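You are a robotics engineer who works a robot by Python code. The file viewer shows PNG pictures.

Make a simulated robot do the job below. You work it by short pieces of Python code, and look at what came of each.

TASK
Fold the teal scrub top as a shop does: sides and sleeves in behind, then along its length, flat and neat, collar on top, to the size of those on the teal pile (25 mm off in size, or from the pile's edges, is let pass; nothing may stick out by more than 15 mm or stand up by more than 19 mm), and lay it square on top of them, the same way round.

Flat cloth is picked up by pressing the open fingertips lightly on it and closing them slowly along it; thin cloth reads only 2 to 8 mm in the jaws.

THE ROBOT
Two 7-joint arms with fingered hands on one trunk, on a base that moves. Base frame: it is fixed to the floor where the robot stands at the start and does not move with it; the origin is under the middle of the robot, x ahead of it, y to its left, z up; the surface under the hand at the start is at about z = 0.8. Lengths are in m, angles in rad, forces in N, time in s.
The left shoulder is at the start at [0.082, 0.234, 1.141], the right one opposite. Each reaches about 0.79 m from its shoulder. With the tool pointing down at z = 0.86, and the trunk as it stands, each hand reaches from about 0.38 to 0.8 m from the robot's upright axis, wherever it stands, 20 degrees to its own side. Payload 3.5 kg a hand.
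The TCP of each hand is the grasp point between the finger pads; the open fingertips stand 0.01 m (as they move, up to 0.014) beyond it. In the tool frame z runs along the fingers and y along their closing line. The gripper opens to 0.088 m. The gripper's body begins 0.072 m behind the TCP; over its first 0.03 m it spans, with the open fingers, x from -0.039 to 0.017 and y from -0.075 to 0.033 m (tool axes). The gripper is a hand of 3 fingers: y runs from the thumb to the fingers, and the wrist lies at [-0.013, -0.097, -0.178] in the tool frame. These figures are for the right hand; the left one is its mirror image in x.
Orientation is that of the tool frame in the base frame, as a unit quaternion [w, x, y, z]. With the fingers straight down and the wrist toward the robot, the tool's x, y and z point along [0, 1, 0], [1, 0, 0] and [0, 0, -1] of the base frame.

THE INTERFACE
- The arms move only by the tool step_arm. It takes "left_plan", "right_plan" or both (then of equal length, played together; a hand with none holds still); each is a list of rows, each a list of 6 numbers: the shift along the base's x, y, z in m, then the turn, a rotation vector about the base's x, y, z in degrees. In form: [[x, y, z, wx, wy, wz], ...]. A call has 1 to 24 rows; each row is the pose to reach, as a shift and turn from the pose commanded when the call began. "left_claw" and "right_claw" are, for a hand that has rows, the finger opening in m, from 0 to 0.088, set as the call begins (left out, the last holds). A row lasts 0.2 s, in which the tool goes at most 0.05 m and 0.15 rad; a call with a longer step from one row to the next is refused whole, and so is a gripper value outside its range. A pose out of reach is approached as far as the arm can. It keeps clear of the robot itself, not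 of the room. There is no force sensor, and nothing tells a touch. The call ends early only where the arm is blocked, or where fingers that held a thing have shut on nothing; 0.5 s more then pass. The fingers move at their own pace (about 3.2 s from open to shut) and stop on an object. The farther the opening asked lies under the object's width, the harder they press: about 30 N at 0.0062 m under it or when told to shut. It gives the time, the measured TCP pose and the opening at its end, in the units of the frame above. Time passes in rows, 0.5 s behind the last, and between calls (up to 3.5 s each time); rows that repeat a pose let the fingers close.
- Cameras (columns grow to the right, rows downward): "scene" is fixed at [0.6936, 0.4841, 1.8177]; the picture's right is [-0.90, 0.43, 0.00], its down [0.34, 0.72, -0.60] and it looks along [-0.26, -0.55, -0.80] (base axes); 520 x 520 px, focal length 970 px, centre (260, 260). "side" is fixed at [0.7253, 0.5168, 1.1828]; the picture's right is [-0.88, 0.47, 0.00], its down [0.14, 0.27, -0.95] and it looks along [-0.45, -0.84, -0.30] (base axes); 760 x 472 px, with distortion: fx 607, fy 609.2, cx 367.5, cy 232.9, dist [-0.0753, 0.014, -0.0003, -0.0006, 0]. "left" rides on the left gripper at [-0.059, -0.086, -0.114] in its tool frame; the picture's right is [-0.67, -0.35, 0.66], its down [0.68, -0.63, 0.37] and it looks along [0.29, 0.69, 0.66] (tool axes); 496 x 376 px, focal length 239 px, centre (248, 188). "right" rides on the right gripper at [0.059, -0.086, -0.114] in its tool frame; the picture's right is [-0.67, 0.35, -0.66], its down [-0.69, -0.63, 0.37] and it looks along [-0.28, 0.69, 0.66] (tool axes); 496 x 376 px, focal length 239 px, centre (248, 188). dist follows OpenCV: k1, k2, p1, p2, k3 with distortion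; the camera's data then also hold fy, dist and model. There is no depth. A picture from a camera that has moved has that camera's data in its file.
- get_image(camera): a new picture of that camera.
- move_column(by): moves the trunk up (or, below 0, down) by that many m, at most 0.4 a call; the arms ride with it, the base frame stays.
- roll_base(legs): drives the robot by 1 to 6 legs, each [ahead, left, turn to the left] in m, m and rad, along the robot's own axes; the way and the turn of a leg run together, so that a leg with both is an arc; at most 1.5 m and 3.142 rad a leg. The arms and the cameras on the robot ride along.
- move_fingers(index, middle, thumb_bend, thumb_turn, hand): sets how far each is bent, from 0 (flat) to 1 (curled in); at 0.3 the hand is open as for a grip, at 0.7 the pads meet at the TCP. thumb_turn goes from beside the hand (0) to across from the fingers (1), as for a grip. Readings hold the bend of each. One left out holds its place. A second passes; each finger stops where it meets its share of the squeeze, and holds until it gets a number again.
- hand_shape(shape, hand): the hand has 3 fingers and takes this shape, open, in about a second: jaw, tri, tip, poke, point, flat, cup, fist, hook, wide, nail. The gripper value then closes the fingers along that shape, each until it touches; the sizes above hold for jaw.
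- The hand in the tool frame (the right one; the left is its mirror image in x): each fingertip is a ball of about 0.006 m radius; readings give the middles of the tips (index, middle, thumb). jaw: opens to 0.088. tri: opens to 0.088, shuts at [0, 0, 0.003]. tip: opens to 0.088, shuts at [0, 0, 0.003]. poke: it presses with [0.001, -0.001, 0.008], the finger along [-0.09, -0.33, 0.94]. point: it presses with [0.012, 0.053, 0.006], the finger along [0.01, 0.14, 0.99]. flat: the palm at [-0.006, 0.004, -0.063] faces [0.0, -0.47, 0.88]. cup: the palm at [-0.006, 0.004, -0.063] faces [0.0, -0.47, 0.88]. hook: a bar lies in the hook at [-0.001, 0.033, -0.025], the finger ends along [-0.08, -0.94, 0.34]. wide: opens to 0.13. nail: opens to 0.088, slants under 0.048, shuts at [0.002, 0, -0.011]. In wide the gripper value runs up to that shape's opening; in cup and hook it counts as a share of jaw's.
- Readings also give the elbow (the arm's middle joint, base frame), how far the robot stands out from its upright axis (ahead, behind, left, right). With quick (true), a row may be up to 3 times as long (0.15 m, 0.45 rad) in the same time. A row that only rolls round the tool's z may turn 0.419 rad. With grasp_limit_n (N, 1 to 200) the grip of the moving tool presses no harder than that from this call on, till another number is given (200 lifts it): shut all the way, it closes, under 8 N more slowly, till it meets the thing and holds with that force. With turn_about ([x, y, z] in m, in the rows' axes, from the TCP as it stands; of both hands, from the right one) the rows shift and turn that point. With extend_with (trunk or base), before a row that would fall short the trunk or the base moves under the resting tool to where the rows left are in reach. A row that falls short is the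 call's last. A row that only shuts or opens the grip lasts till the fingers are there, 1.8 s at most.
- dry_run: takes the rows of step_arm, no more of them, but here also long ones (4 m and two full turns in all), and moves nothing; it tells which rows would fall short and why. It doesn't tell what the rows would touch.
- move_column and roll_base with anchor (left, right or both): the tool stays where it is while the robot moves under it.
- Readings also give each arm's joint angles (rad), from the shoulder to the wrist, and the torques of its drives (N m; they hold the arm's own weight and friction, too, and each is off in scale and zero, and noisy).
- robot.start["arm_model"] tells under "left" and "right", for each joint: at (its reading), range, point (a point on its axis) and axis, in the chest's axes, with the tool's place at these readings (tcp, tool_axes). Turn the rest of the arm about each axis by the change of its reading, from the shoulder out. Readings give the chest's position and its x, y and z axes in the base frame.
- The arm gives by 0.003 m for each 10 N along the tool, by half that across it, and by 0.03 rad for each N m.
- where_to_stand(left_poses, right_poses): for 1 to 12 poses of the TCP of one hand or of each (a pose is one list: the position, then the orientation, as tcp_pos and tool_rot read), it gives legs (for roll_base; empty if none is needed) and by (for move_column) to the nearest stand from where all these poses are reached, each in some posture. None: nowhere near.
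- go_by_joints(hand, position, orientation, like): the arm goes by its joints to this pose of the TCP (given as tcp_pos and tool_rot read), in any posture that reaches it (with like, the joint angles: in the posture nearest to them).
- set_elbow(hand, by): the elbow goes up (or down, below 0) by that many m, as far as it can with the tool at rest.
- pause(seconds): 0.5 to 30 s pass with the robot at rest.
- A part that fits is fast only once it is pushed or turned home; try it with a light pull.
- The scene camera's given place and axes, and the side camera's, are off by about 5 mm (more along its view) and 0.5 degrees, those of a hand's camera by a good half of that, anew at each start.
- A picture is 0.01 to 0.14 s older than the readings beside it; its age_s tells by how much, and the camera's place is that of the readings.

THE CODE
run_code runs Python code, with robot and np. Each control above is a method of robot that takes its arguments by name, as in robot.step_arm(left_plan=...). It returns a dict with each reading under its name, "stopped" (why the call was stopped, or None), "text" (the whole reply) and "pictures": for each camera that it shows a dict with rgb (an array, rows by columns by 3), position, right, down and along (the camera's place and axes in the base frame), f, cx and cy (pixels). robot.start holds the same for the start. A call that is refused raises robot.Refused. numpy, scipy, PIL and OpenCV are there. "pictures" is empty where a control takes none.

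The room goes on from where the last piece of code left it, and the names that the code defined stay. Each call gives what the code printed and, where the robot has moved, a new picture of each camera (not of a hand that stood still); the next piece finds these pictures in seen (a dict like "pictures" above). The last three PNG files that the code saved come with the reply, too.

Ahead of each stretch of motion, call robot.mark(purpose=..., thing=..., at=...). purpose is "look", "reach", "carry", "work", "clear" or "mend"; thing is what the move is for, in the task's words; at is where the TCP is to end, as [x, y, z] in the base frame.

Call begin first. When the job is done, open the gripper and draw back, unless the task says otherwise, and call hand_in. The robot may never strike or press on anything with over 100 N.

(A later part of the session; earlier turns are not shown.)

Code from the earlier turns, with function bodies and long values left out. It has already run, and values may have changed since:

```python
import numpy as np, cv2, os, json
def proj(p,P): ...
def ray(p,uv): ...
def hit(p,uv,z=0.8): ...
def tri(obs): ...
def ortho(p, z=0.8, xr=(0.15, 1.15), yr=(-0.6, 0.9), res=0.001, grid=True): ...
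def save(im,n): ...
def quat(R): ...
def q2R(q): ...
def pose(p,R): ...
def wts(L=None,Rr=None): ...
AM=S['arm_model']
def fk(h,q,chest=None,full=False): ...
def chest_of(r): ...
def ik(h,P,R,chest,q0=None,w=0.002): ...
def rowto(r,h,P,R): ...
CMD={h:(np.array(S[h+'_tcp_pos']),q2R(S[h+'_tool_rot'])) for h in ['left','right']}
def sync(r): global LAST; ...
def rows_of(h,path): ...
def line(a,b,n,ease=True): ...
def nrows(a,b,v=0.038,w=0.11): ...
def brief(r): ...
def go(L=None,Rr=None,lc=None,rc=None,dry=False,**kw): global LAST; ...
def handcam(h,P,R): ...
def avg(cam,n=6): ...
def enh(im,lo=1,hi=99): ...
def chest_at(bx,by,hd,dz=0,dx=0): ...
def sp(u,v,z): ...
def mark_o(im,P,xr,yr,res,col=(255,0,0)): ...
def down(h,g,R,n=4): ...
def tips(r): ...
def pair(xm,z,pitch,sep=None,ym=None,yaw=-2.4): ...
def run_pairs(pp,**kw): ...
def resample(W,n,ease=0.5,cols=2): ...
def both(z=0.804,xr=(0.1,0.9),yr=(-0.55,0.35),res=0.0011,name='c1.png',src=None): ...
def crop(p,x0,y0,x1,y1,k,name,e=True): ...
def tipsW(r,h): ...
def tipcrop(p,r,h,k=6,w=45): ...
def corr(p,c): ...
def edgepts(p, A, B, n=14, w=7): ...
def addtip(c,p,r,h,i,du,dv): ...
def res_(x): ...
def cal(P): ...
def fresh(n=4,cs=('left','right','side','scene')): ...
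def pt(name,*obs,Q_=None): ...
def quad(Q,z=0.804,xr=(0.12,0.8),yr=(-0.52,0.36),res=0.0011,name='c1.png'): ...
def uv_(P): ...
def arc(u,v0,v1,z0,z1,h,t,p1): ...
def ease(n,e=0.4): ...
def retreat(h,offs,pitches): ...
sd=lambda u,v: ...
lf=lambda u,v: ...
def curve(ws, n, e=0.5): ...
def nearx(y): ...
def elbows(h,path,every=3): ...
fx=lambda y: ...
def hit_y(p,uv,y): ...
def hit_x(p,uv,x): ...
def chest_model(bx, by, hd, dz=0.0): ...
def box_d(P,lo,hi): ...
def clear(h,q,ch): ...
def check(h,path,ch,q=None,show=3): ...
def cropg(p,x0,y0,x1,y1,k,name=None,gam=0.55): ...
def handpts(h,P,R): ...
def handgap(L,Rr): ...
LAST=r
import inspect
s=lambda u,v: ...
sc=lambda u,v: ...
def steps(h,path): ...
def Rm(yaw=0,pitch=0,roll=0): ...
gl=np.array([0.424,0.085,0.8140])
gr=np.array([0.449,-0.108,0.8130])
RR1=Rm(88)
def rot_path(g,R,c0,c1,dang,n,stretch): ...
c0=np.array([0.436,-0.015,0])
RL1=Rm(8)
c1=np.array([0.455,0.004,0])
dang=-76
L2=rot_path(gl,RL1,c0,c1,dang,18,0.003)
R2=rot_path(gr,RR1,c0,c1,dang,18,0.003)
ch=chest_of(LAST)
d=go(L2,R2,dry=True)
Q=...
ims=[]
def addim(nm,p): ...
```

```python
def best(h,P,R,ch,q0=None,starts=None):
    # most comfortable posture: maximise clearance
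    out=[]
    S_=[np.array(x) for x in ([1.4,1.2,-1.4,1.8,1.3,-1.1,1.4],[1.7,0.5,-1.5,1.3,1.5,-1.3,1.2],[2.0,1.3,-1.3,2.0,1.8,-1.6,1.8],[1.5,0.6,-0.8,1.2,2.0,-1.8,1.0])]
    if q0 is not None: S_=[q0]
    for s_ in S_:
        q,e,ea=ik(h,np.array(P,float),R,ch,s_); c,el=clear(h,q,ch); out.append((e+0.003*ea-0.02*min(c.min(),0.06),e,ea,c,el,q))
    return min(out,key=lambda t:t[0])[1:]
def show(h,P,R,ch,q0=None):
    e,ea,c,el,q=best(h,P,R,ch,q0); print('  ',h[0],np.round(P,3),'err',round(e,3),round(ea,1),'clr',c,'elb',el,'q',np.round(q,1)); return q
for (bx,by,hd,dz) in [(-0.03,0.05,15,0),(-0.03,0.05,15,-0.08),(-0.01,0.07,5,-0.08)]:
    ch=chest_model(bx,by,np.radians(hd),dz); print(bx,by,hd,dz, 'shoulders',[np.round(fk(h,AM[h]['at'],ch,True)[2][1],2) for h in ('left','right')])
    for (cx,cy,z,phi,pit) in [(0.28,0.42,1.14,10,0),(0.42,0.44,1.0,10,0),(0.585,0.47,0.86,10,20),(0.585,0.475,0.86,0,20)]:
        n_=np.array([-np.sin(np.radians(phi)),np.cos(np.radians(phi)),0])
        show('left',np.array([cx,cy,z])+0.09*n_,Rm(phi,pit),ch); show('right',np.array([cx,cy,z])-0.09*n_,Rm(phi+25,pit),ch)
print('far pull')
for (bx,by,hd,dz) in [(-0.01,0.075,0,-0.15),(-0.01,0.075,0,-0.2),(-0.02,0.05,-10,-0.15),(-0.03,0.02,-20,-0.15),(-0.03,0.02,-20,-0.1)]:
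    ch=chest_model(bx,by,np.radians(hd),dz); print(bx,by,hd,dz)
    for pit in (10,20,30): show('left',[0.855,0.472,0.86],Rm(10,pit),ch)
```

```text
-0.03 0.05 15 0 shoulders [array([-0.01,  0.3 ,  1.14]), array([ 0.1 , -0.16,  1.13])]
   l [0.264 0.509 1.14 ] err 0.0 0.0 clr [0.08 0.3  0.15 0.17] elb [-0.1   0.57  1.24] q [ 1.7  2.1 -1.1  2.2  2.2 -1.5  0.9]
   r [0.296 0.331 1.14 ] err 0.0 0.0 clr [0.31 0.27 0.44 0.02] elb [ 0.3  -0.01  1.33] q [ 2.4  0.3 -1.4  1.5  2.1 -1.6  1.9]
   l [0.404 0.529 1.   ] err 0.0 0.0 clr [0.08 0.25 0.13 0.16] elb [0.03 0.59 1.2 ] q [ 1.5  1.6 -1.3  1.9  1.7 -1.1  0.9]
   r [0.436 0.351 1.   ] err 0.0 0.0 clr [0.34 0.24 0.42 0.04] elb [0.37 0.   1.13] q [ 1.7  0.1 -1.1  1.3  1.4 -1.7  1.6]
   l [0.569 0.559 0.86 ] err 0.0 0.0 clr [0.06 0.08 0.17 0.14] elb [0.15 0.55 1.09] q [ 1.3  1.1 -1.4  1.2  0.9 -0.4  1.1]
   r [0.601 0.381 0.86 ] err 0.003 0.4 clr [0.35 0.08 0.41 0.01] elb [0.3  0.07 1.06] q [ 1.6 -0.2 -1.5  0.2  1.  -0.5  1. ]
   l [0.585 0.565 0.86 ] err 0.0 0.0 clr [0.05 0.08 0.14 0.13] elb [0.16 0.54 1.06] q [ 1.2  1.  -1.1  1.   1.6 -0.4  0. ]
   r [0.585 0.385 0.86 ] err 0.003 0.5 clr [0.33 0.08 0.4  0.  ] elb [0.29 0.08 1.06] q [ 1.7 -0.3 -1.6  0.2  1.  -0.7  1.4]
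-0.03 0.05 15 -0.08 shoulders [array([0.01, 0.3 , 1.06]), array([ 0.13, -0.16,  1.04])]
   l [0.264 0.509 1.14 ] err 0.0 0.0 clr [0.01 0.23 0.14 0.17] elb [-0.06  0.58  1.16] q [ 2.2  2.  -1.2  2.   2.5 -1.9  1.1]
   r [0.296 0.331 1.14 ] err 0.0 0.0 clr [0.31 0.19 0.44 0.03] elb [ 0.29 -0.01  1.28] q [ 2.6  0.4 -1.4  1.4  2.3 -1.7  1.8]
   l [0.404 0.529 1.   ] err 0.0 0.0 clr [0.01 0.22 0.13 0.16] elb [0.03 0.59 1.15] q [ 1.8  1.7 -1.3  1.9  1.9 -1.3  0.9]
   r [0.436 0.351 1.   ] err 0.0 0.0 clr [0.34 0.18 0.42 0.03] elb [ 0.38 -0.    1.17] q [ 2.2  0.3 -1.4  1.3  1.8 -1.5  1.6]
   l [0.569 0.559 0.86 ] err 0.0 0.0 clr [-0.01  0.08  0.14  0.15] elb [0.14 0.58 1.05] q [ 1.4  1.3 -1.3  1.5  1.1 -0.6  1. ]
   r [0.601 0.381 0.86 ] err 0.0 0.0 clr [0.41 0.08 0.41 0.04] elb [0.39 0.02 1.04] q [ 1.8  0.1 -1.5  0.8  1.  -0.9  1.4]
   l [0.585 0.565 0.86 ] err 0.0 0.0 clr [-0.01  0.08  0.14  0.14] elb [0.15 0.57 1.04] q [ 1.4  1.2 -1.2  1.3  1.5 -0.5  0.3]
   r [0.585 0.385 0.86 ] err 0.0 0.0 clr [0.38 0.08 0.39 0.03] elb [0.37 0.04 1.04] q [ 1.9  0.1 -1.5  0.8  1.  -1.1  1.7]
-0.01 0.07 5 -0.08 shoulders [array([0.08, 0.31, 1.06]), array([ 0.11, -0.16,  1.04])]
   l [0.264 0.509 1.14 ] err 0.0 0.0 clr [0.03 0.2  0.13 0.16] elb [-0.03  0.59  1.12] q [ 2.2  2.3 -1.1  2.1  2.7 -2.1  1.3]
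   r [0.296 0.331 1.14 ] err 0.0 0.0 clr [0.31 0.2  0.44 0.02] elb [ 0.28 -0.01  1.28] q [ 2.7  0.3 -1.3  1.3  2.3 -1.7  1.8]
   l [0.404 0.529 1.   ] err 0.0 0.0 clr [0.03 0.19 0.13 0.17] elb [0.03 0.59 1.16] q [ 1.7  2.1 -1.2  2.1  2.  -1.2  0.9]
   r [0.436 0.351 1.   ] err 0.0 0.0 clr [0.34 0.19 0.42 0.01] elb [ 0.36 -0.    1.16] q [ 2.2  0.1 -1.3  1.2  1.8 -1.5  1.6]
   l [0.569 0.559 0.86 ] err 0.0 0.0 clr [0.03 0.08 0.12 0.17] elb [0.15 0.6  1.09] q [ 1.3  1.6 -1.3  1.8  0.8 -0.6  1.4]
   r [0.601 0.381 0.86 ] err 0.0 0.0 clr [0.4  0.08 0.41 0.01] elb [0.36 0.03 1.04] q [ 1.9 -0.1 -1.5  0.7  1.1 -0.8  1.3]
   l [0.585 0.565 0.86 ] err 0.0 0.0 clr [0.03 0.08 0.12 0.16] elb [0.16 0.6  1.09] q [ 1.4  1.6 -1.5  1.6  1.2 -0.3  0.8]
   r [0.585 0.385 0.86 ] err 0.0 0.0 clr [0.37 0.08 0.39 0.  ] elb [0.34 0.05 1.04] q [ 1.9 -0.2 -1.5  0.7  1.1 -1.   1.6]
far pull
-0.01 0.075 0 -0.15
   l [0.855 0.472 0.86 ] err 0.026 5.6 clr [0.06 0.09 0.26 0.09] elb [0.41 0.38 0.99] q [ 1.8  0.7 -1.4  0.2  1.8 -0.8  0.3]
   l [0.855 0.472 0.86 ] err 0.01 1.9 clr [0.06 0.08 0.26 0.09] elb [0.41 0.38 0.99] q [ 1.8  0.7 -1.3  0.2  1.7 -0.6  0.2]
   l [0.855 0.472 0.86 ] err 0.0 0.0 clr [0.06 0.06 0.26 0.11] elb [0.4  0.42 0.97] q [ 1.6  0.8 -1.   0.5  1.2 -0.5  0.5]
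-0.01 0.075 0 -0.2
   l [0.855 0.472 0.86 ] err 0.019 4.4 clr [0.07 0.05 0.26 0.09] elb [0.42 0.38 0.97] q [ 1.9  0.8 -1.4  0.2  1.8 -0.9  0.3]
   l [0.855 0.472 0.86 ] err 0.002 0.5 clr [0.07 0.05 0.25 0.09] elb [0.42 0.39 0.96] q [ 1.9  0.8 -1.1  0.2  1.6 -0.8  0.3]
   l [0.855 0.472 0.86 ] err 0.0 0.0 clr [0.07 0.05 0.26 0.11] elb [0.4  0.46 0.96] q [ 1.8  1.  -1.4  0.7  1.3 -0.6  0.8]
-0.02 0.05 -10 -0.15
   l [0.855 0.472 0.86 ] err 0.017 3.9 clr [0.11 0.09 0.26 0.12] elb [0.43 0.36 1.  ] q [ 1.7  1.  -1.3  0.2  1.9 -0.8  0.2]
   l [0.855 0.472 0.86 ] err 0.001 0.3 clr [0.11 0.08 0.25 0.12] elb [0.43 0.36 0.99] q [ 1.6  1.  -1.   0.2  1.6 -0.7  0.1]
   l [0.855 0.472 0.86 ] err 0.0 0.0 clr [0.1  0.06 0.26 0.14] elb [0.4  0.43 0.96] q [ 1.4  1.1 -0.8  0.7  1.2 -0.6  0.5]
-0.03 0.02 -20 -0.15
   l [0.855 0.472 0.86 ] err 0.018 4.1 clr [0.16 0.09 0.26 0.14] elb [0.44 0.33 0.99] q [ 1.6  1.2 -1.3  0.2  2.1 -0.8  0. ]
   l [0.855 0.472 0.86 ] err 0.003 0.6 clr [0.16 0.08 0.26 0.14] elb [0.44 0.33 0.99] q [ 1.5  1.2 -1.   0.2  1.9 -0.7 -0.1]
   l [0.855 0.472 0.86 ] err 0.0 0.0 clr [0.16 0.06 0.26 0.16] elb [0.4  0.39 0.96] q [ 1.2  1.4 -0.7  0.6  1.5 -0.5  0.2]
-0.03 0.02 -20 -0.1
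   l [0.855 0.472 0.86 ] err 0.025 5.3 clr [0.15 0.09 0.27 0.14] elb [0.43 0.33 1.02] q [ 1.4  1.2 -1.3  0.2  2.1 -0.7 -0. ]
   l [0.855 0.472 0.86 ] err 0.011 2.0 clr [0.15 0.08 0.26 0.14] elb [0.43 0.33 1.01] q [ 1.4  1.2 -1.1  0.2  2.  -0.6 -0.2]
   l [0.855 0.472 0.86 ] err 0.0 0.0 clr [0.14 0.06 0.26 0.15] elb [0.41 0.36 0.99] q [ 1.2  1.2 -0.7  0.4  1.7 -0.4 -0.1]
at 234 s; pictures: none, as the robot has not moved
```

```python
def pairp(cx,cy,z,phi,pit=0,half=0.09):
    n_=np.array([-np.sin(np.radians(phi)),np.cos(np.radians(phi)),0]); c=np.array([cx,cy,z])
    return (c+half*n_,Rm(phi,pit)),(c-half*n_,Rm(phi,pit))
keys=[(0.315,-0.052,0.87,16,0),(0.315,-0.052,0.815,16,0),(0.34,-0.045,0.92,17,0),(0.33,-0.05,1.06,19,-5),(0.28,-0.07,1.17,22,-12),(0.27,-0.075,1.14,22,-15),(0.36,-0.04,1.05,22,-15),(0.47,0.005,0.93,22,-10),(0.555,0.04,0.83,22,0)]
pl_=[pairp(*k)[0] for k in keys]; pr_=[pairp(*k)[1] for k in keys]
ch=chest_of(LAST)
Lh=curve([CMD['left'],(CMD['left'][0]+[0,0,0.04],CMD['left'][1]),pl_[0]],10); Rh=curve([CMD['right'],(CMD['right'][0]+[0,0,0.04],CMD['right'][1]),pr_[0]],10)
qL=check('left',Lh,ch,show=0); qR=check('right',Rh,ch,show=0); handgap(Lh,Rh)
check('left',pl_,ch,qL,show=1); check('right',pr_,ch,qR,show=1); handgap(pl_,pr_)
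d=go(Lh[1::2]+pl_[1:],Rh[1::2]+pr_[1:],dry=True)
```

```text
left worst clear (cab,tab,wall,body) [0.14 0.1  0.41 0.11] maxerr 0.0001
right worst clear (cab,tab,wall,body) [0.43 0.07 0.78 0.06] maxerr 0.0
hand gap [0.112 0.098 0.074 0.05  0.03  0.021 0.022 0.004 0.002 0.012]
   left [0.29 0.03 0.87] err 0.0 0.0 elb [0.22 0.29 1.13] clr [0.16 0.12 0.43 0.13] q [ 1.5  1.1 -1.6  2.5  1.4 -2.   2.8]
   left [0.29 0.03 0.82] err 0.0 0.0 elb [0.22 0.29 1.09] clr [0.14 0.06 0.43 0.13] q [ 1.3  1.  -1.6  2.4  1.2 -2.   2.8]
   left [0.31 0.04 0.92] err 0.0 0.0 elb [0.22 0.3  1.17] clr [0.17 0.17 0.42 0.13] q [ 1.6  1.1 -1.5  2.4  1.5 -2.   2.7]
   left [0.3  0.04 1.06] err 0.0 0.0 elb [0.18 0.31 1.26] clr [0.19 0.31 0.41 0.13] q [ 2.   1.3 -1.3  2.4  2.1 -2.   2.5]
   left [0.25 0.01 1.17] err 0.0 0.0 elb [0.15 0.29 1.34] clr [0.21 0.32 0.43 0.12] q [ 2.3  1.3 -1.4  2.2  2.7 -2.1  2.6]
   left [0.24 0.01 1.14] err 0.0 0.0 elb [0.16 0.29 1.32] clr [0.21 0.32 0.43 0.12] q [ 2.3  1.3 -1.3  2.3  2.6 -2.1  2.6]
   left [0.33 0.04 1.05] err 0.0 0.0 elb [0.19 0.31 1.25] clr [0.19 0.31 0.41 0.13] q [ 1.9  1.3 -1.4  2.2  2.2 -1.9  2.4]
   left [0.44 0.09 0.93] err 0.0 0.0 elb [0.21 0.31 1.17] clr [0.16 0.19 0.41 0.14] q [ 1.6  1.2 -1.4  1.9  1.6 -1.6  2. ]
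   left [0.52 0.12 0.83] err 0.0 0.0 elb [0.23 0.28 1.11] clr [0.15 0.08 0.44 0.13] q [ 1.4  1.  -1.5  1.5  1.2 -1.3  1.9]
left worst clear (cab,tab,wall,body) [0.14 0.06 0.41 0.12] maxerr 0.0
   right [ 0.34 -0.14  0.87] err 0.0 0.0 elb [ 0.25 -0.45  1.13] clr [0.52 0.12 0.89 0.1 ] q [ 1.6  0.7 -1.6  2.1  1.2 -1.5  2. ]
   right [ 0.34 -0.14  0.82] err 0.0 0.0 elb [ 0.24 -0.45  1.09] clr [0.52 0.06 0.89 0.1 ] q [ 1.5  0.7 -1.6  2.   1.  -1.4  2. ]
   right [ 0.37 -0.13  0.92] err 0.0 0.0 elb [ 0.25 -0.45  1.16] clr [0.53 0.17 0.88 0.1 ] q [ 1.7  0.7 -1.5  2.   1.3 -1.4  1.9]
   right [ 0.36 -0.14  1.06] err 0.0 0.0 elb [ 0.23 -0.46  1.25] clr [0.57 0.31 0.88 0.09] q [ 1.9  0.8 -1.3  1.9  1.8 -1.6  1.7]
   right [ 0.31 -0.15  1.17] err 0.0 0.0 elb [ 0.2  -0.46  1.31] clr [0.61 0.33 0.9  0.09] q [ 2.2  0.9 -1.3  1.8  2.3 -1.8  1.6]
   right [ 0.3  -0.16  1.14] err 0.0 0.0 elb [ 0.2  -0.47  1.3 ] clr [0.6  0.33 0.9  0.09] q [ 2.1  0.9 -1.3  1.9  2.3 -1.8  1.6]
   right [ 0.39 -0.12  1.05] err 0.0 0.0 elb [ 0.25 -0.42  1.23] clr [0.58 0.31 0.87 0.08] q [ 1.9  0.7 -1.3  1.6  2.  -1.6  1.4]
   right [ 0.5  -0.08  0.93] err 0.0 0.0 elb [ 0.26 -0.33  1.15] clr [0.59 0.19 0.83 0.06] q [ 1.7  0.3 -1.4  1.   1.7 -1.3  1. ]
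   right [ 0.59 -0.04  0.83] err 0.017 3.5 elb [ 0.23 -0.22  1.07] clr [0.55 0.08 0.81 0.02] q [ 1.6 -0.1 -1.5  0.2  1.7 -0.7  0.5]
right worst clear (cab,tab,wall,body) [0.52 0.06 0.81 0.02] maxerr 0.0276
hand gap [0.012 0.012 0.012 0.012 0.012 0.012 0.012 0.012 0.012]
right hand would fall short: row 13 (row 13: the arm is stretched; short by 0.039 m and 0.052 rad; the last pose is in reach with the trunk moved by -0.15 m; with extend_with the robot looks for a place from which the rows are in reach)
left fingertips at the last pose, as now bent (base frame): [[0.567, 0.137, 0.827], [0.562, 0.149, 0.827], [0.479, 0.105, 0.829]]
right fingertips at the last pose, as now bent (base frame): [[0.625, -0.023, 0.826], [0.638, -0.033, 0.827], [0.542, -0.062, 0.829]]
at 237 s; pictures: scene, side
```

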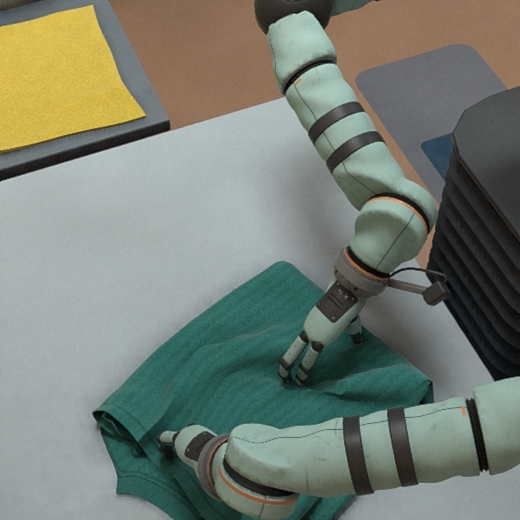

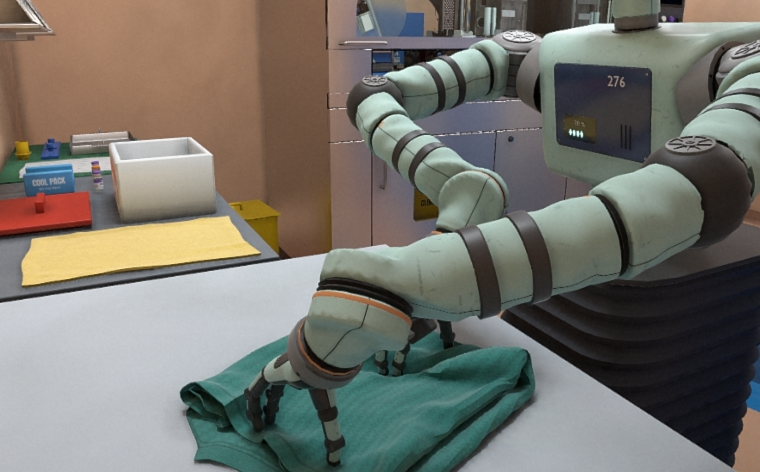

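```python
hl,hr=pairp(0.318,-0.051,0.895,15,0,0.099)
Lh=curve([CMD['left'],(CMD['left'][0]+[-0.003,0,0.04],Rm(-62)),(np.array([0.43,0.065,0.905]),Rm(-25)),hl],15,0.3)
Rh=curve([CMD['right'],(CMD['right'][0]+[0,-0.002,0.04],CMD['right'][1]),(np.array([0.352,-0.11,0.893]),Rm(14)),hr],11,0.3); Rh+=[Rh[-1]]*4
ch=chest_of(LAST); check('left',Lh,ch,show=0); check('right',Rh,ch,show=0); handgap(Lh,Rh)
d=go(Lh,Rh,dry=True)
if steps('left',Lh)&steps('right',Rh) and 'every row' in d['text']:
    robot.mark(purpose='reach',thing='teal scrub top: the two ends of the fold',at=[0.292,0.045,0.815])
    go(Lh,Rh,lc=0.042,rc=0.042)
    Q=fresh(4)
    crop(Q['side'],170,280,570,472,4,'a.png')
    quad(Q,z=0.815,xr=(0.22,0.7),yr=(-0.25,0.25),res=0.0007)
    tips(LAST)
```

```text
left worst clear (cab,tab,wall,body) [0.14 0.09 0.38 0.11] maxerr 0.0005
right worst clear (cab,tab,wall,body) [0.43 0.08 0.78 0.06] maxerr 0.0
hand gap [0.102 0.095 0.084 0.077 0.076 0.082 0.091 0.087 0.082 0.078 0.075 0.06
 0.048 0.038 0.03 ]
every row is in reach
left fingertips at the last pose, as now bent (base frame): [[0.34, 0.052, 0.892], [0.336, 0.065, 0.892], [0.248, 0.032, 0.894]]
right fingertips at the last pose, as now bent (base frame): [[0.382, -0.131, 0.891], [0.394, -0.142, 0.892], [0.295, -0.159, 0.894]]
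left 15 max step 0.027 0.113
right 15 max step 0.021 0.007
stopped: None t 242.5
  left [0.2924 0.0443 0.8945] w 0.0414 q [ 1.71  1.13 -1.77  2.52  1.35 -1.83  2.77] elb [0.221, 0.292, 1.193] tq [9.41, 2.13, 3.79, 0.14, -0.06, -0.21, 0.01]
  right [ 0.3434 -0.1469  0.8949] w 0.042 q [ 1.62  0.76 -1.52  2.12  1.23 -1.52  2.04] elb [0.246, -0.463, 1.146] tq [11.67, 4.06, 6.45, 0.55, -0.38, -0.18, -0.03]
  base [-0.1067, -0.1157, -0.04] chest [-0.0859, -0.1175, 1.1318] [0.9861, -0.0371, -0.1623] [-0.21, 0.244] [0.51, 0.25, 0.49, 0.4]
left [[-0.0049, 0.0272, 0.0039], [0.0083, 0.0269, 0.0034], [0.0006, -0.0283, 0.0027]] [0.51, 0.51, 0.51, 1.0] [-0.14 -0.18  0.11] [ 0.     -0.0003 -0.0005]
right [[0.0046, 0.027, 0.0038], [-0.0088, 0.0271, 0.0036], [-0.0004, -0.0281, 0.003]] [0.51, 0.51, 0.51, 1.0] [ 0.2 -0.3 -0.3] [-0.0002 -0.0003 -0.0001]
at 242 s; pictures: scene, right, left, side, a.png, c1.png
```

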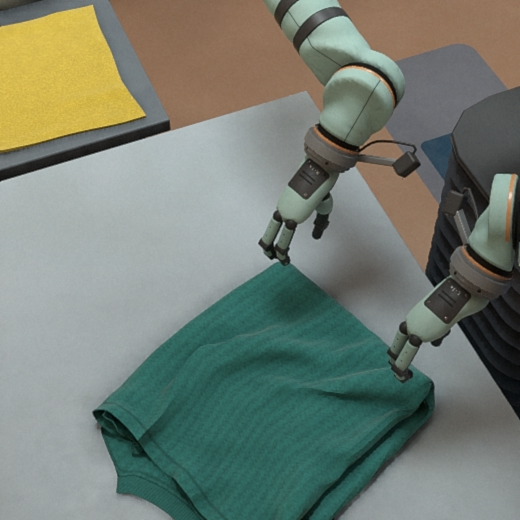

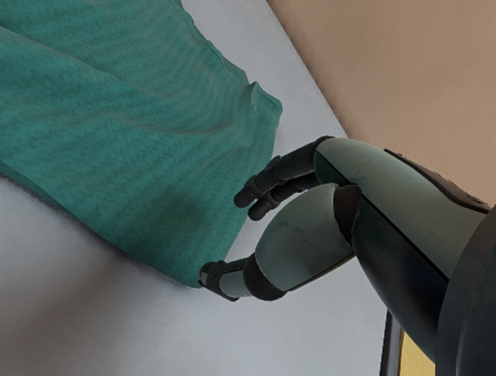

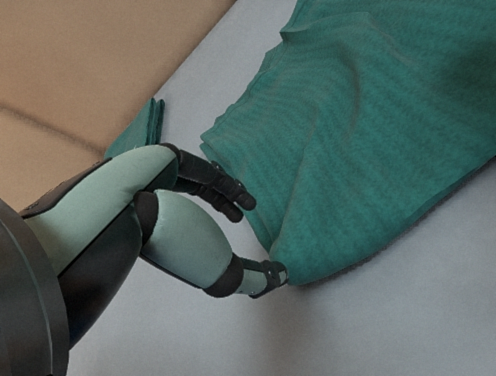

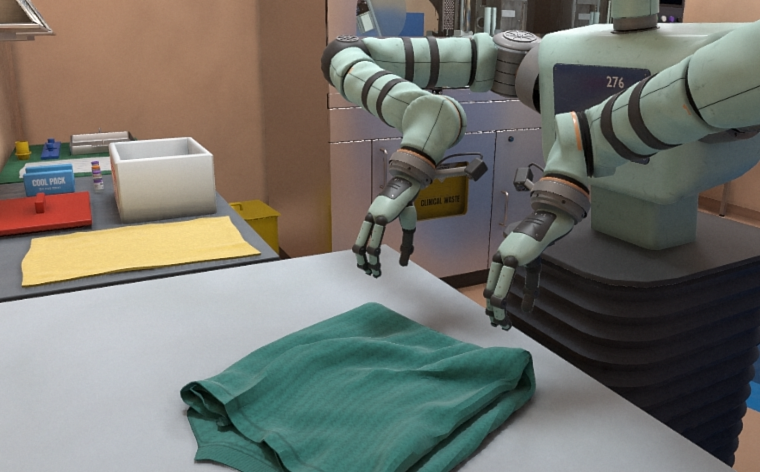

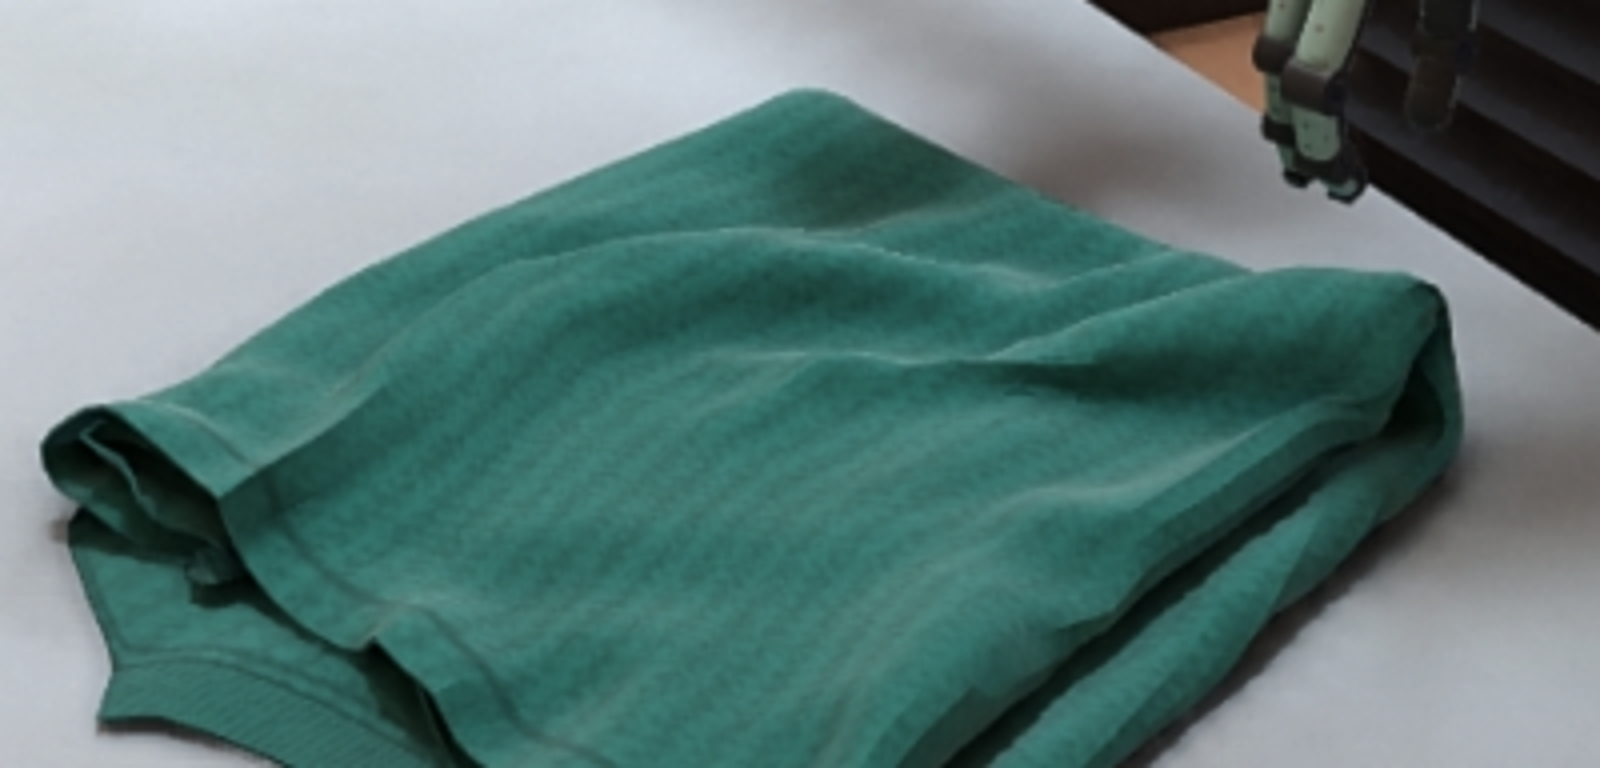

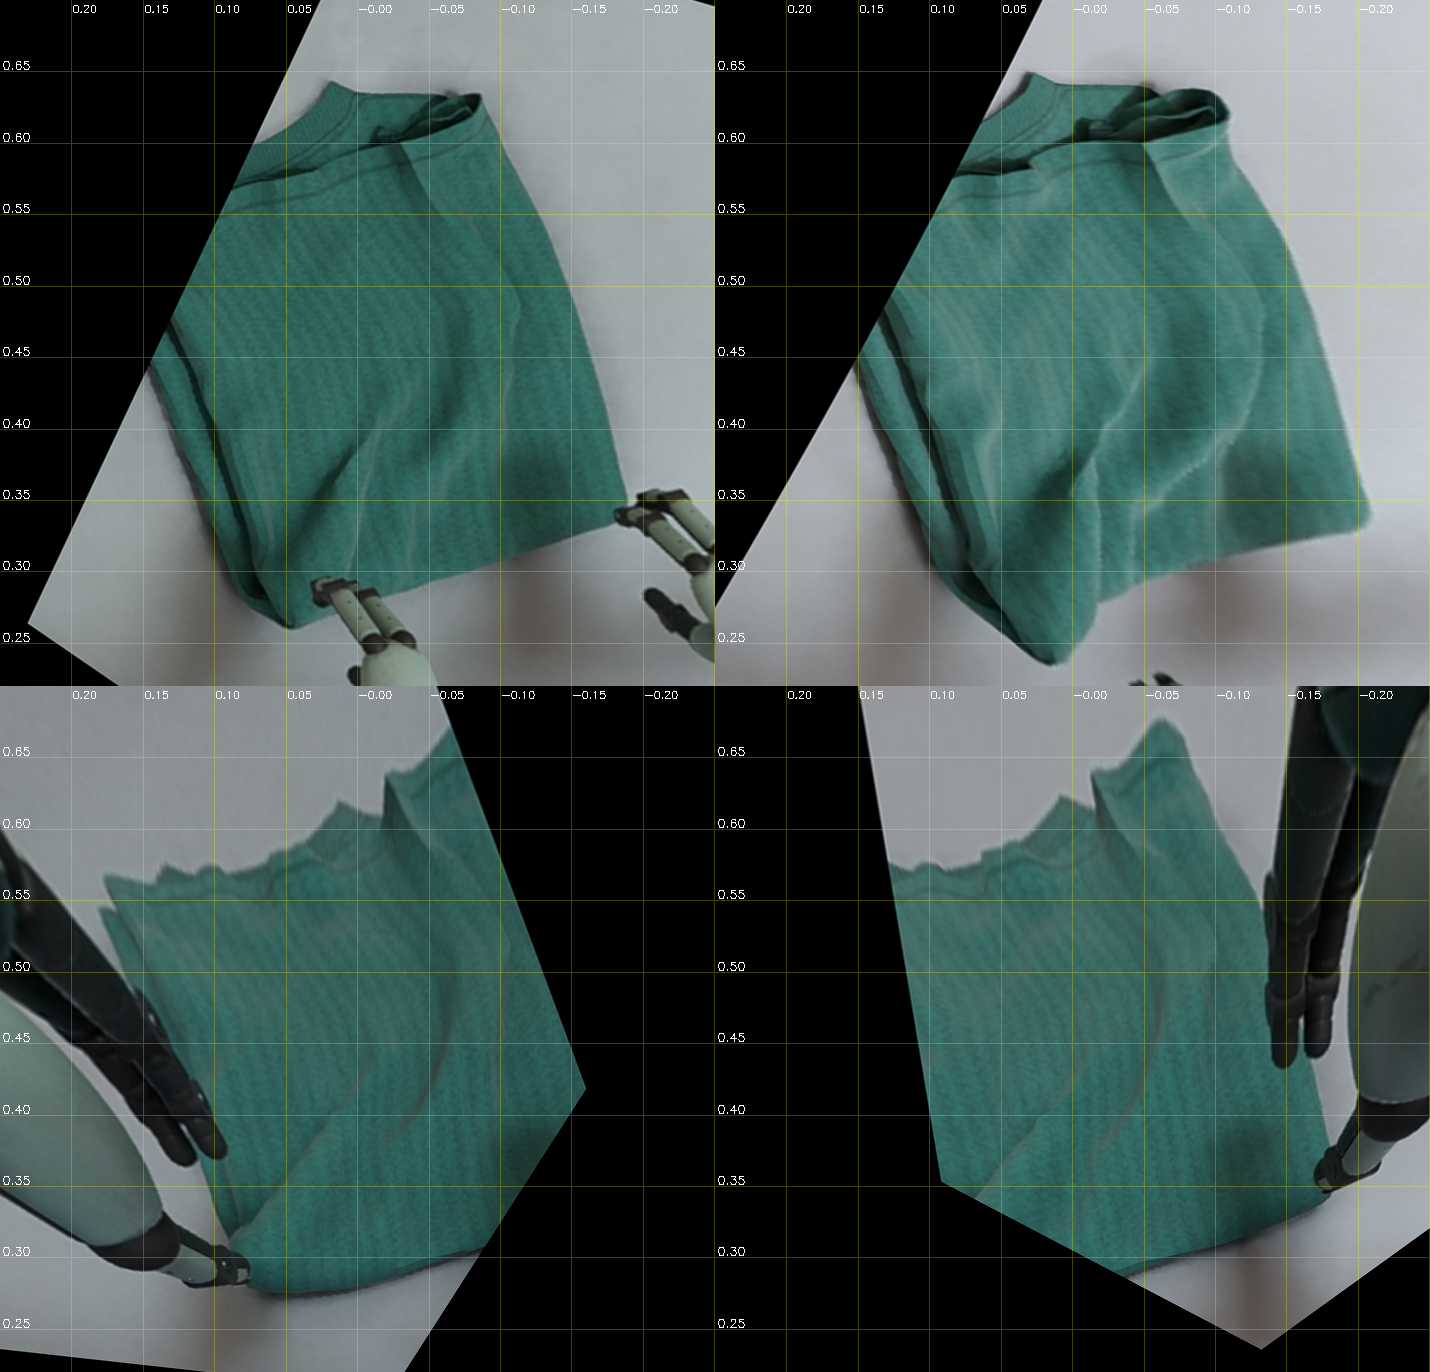

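```python
crop(Q['side'],440,325,560,445,9,'a.png')
crop(Q['scene'],350,350,450,490,9,'b.png')
crop(Q['left'],220,140,420,310,6,'c.png')
```

```text
at 242 s; pictures: a.png, b.png, c.png
```

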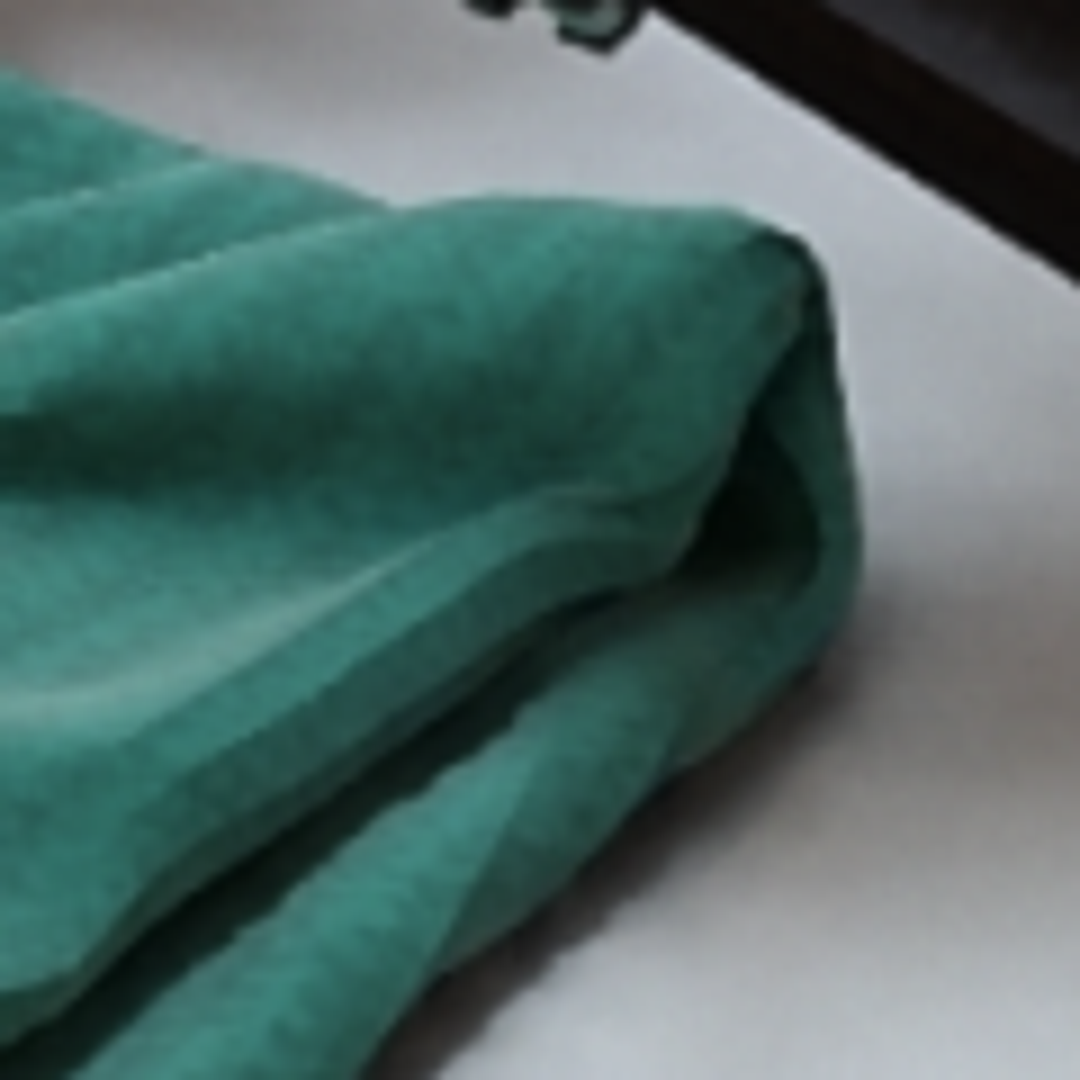

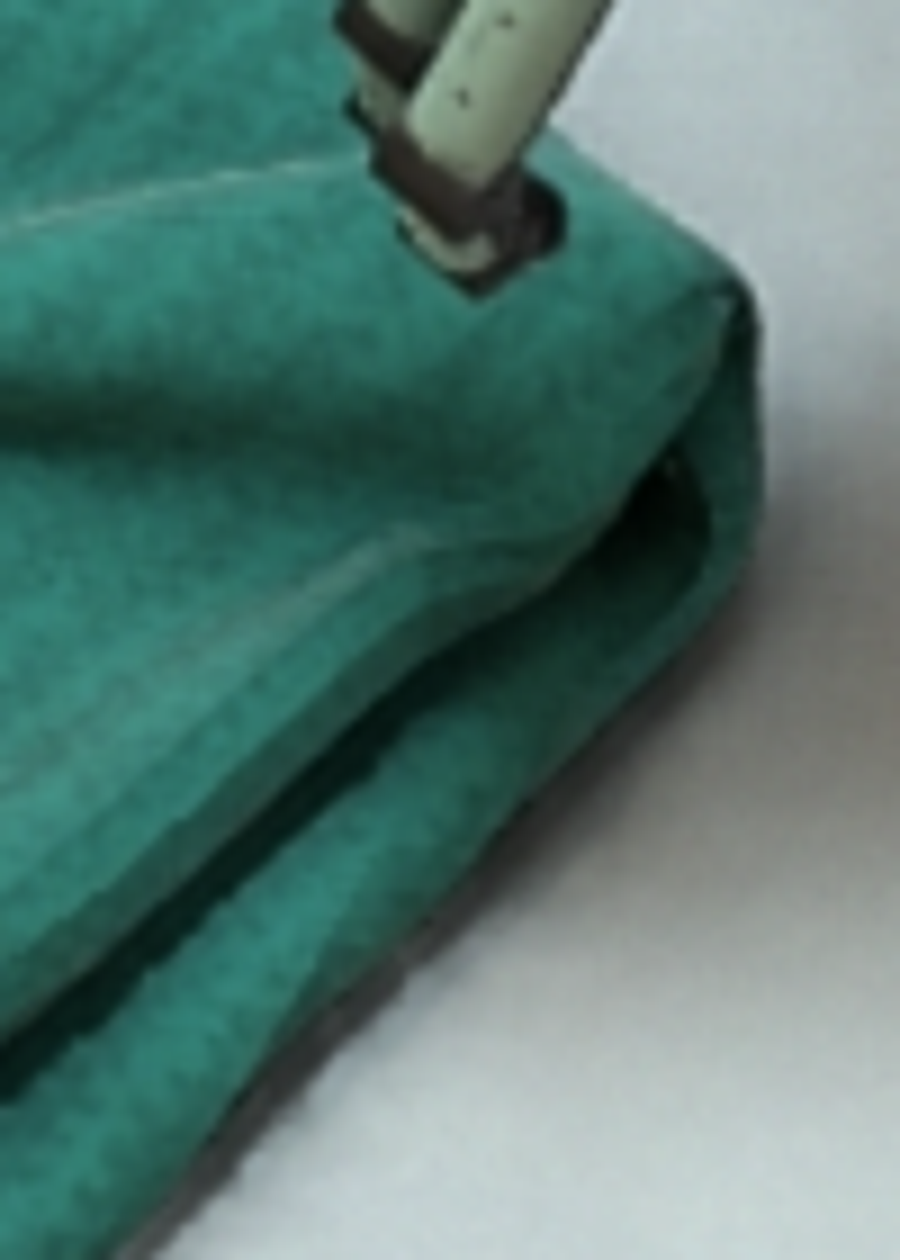

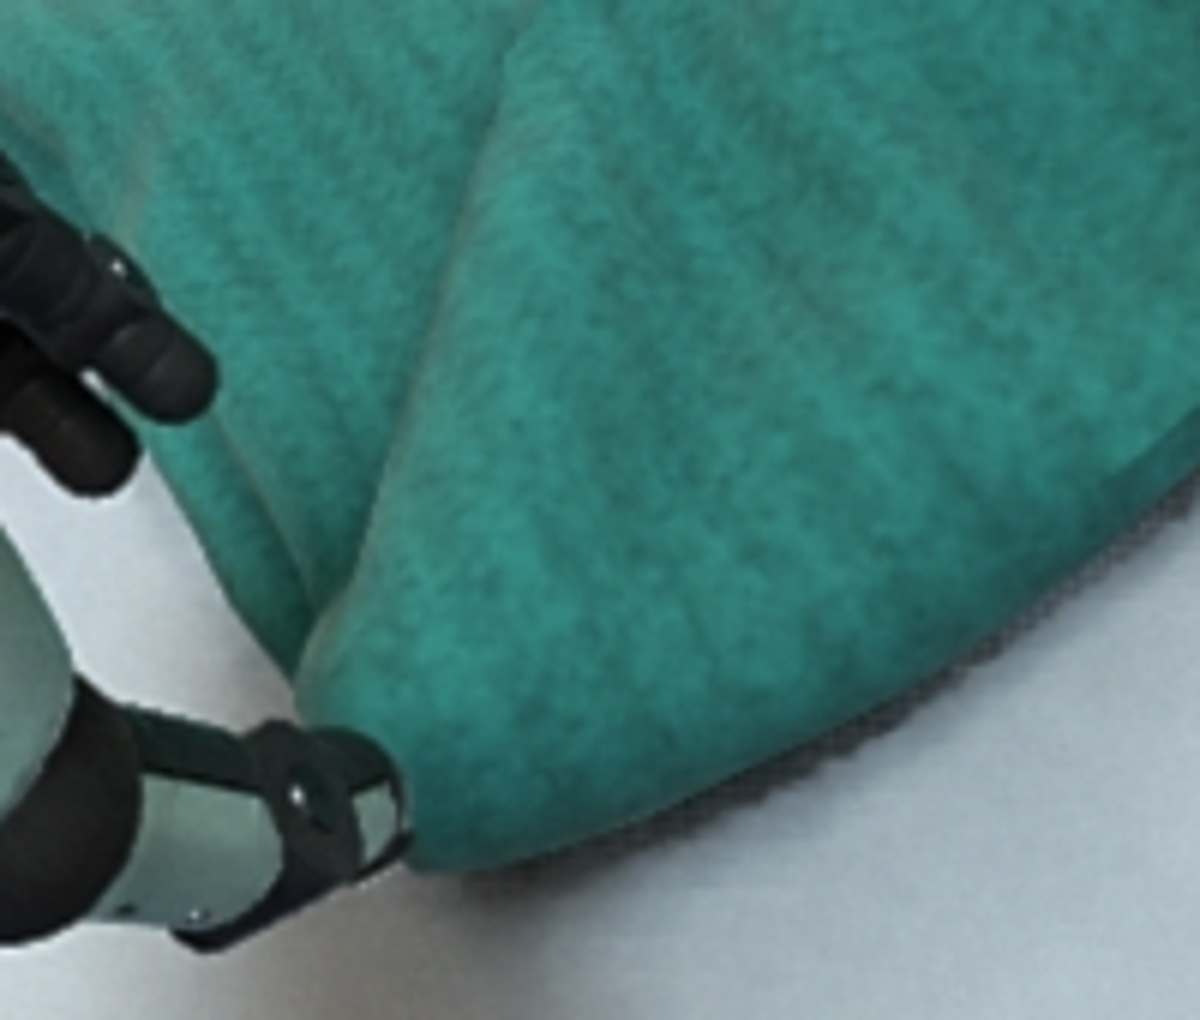

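```python
s=lambda u,v:('side',(440+u/9-0.5,325+v/9-0.5))
sc=lambda u,v:('scene',(350+u/9-0.5,350+v/9-0.5))
a1=pt('top kink',s(795,248),sc(735,285))
a2=pt('wall mid',s(845,520),sc(745,520))
a3=pt('bottom bend',s(790,660),sc(660,665))
a4=pt('bottom2',s(450,960),sc(300,1010))
a5=pt('hem-half knee',s(690,545),sc(560,560))
a6=pt('hem-half 2',s(560,510),sc(420,545))
pt('right fold corner',('scene',(283,262)),('side',(372,303)))
for uv in [(300,286),(320,279),(340,270),(360,259),(400,234)]:
    print(uv,np.round(hit(Q['left'],uv,0.812),3))
for uv in [(190,286),(170,277),(140,261),(100,238),(60,211)]:
    print(uv,np.round(hit(Q['right'],uv,0.810),3))
crop(Q['right'],60,160,290,310,5,'a.png')
```

```text
top kink [0.2744 0.0575 0.8442] [0.001 0.001]
wall mid [0.2788 0.0753 0.8155] [0.0009 0.0009]
bottom bend [0.2954 0.0847 0.8057] [0.0008 0.0008]
bottom2 [0.3584 0.1014 0.7943] [0.0027 0.0027]
hem-half knee [0.3031 0.0719 0.8176] [0.0003 0.0003]
hem-half 2 [0.3202 0.0657 0.8244] [0.001 0.001]
right fold corner [ 0.3481 -0.1781  0.8273] [0.0023 0.0023]
(300, 286) [0.276 0.068 0.812]
(320, 279) [0.276 0.049 0.812]
(340, 270) [0.277 0.03  0.812]
(360, 259) [0.279 0.013 0.812]
(400, 234) [ 0.285 -0.019  0.812]
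(190, 286) [ 0.34  -0.175  0.81 ]
(170, 277) [ 0.331 -0.157  0.81 ]
(140, 261) [ 0.321 -0.132  0.81 ]
(100, 238) [ 0.309 -0.101  0.81 ]
(60, 211) [ 0.3   -0.071  0.81 ]
at 242 s; pictures: a.png
```

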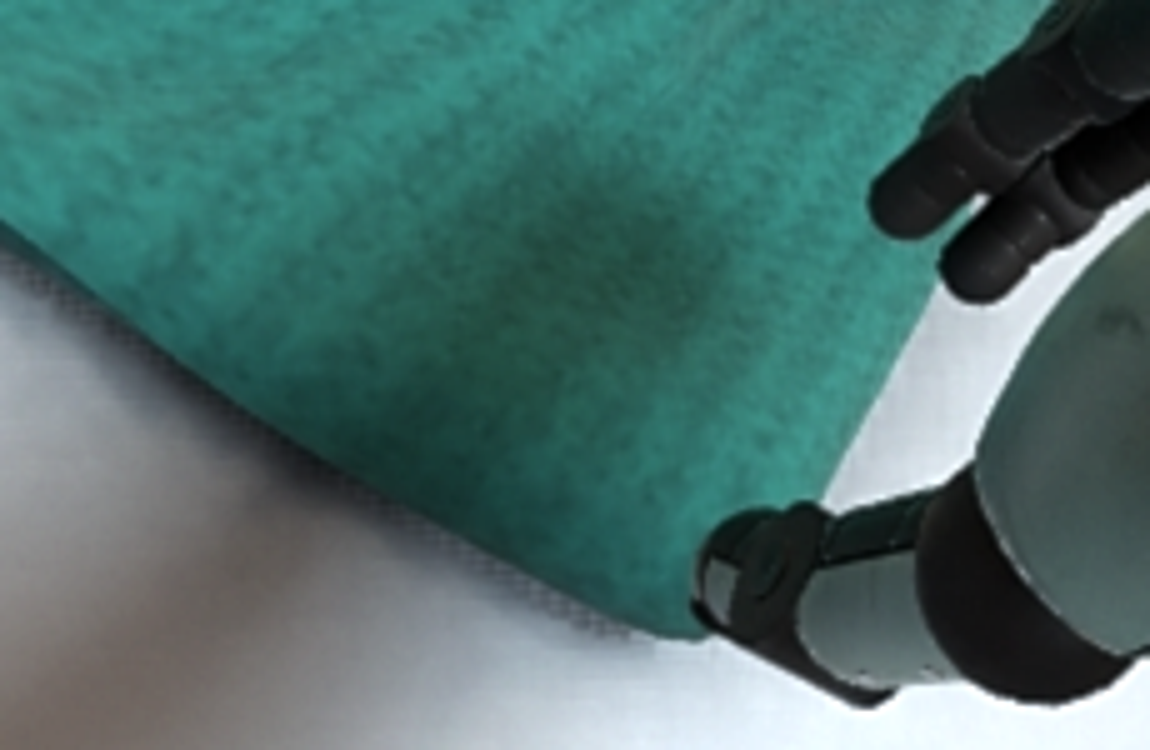

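```python
gL=np.array([0.293,0.036,0.824]); RL=Rm(-8,0)
gR=np.array([0.3385,-0.1425,0.8138]); RR=Rm(11,8)
L=curve([CMD['left'],(gL+[-0.001,0.001,0.04],Rm(-6)),(gL,RL)],9,0.5)
Rr=curve([CMD['right'],(gR+[-0.001,0,0.035],RR),(gR,RR)],9,0.5)
check('left',L,chest_of(LAST),show=4); handgap(L,Rr)
d=go(L,Rr,dry=True)
if steps('left',L)&steps('right',Rr) and 'every row' in d['text']:
    robot.mark(purpose='reach',thing='teal scrub top: pinch the fold at both ends',at=gL.tolist())
    go(L,Rr,rc=0.031)
    Q=fresh(3)
    a=crop(Q['side'],330,270,560,445,5,None); save(a,'a.png')
    save(np.hstack([crop(Q['left'],150,120,370,330,4,None),crop(Q['right'],130,120,350,330,4,None)]),'b.png')
    tips(LAST)
```

```text
left [0.29 0.04 0.89] err 0.0 0.1 elb [0.23 0.25 1.26] clr [0.21 0.14 0.47 0.11] q [ 2.1  1.  -2.2  2.5  1.2 -1.5  2.8]
   left [0.29 0.04 0.88] err 0.0 0.0 elb [0.23 0.23 1.28] clr [0.21 0.12 0.49 0.1 ] q [ 2.2  0.9 -2.4  2.5  0.9 -1.2  2.7]
   left [0.29 0.04 0.82] err 0.0 0.0 elb [0.25 0.23 1.23] clr [0.21 0.07 0.49 0.1 ] q [ 2.   0.9 -2.4  2.4  0.6 -1.2  2.7]
left worst clear (cab,tab,wall,body) [0.21 0.07 0.47 0.1 ] maxerr 0.0008
hand gap [0.031 0.032 0.036 0.04  0.046 0.052 0.053 0.051 0.05 ]
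every row is in reach
left fingertips at the last pose, as now bent (base frame): [[0.319, 0.027, 0.82], [0.321, 0.041, 0.821], [0.265, 0.04, 0.821]]
right fingertips at the last pose, as now bent (base frame): [[0.364, -0.132, 0.813], [0.367, -0.146, 0.814], [0.312, -0.148, 0.807]]
left 9 max step 0.017 0.069
right 9 max step 0.011 0.038
stopped: None t 244.7
  left [0.2921 0.0359 0.8239] w 0.0416 q [ 1.49  1.14 -1.85  2.42  0.81 -1.44  2.3 ] elb [0.21, 0.311, 1.144] tq [8.44, 2.54, 3.41, 1.27, -0.03, -0.06, 0.02]
  right [ 0.3382 -0.1429  0.8151] w 0.0321 q [ 1.43  0.64 -1.64  2.06  0.85 -1.61  2.26] elb [0.242, -0.449, 1.076] tq [9.47, 2.97, 4.75, 1.04, -0.13, -0.04, -0.1]
  base [-0.1067, -0.1157, -0.04] chest [-0.0873, -0.1169, 1.1332] [0.9865, -0.0373, -0.1598] [-0.21, 0.244] [0.5, 0.25, 0.52, 0.38]
left [[-0.0049, 0.0272, 0.0039], [0.0083, 0.0269, 0.0034], [0.0006, -0.0283, 0.0027]] [0.51, 0.51, 0.51, 1.0] [ 0.09  0.08 -0.03] [-0.0009 -0.0001 -0.0001]
right [[0.0049, 0.0212, 0.0032], [-0.0085, 0.0207, 0.0026], [0.0002, -0.0224, 0.0021]] [0.56, 0.57, 0.55, 1.0] [ 0.11 -0.06  0.23] [-0.0003 -0.0004  0.0013]
at 245 s; pictures: scene, right, left, side, a.png, b.png
```

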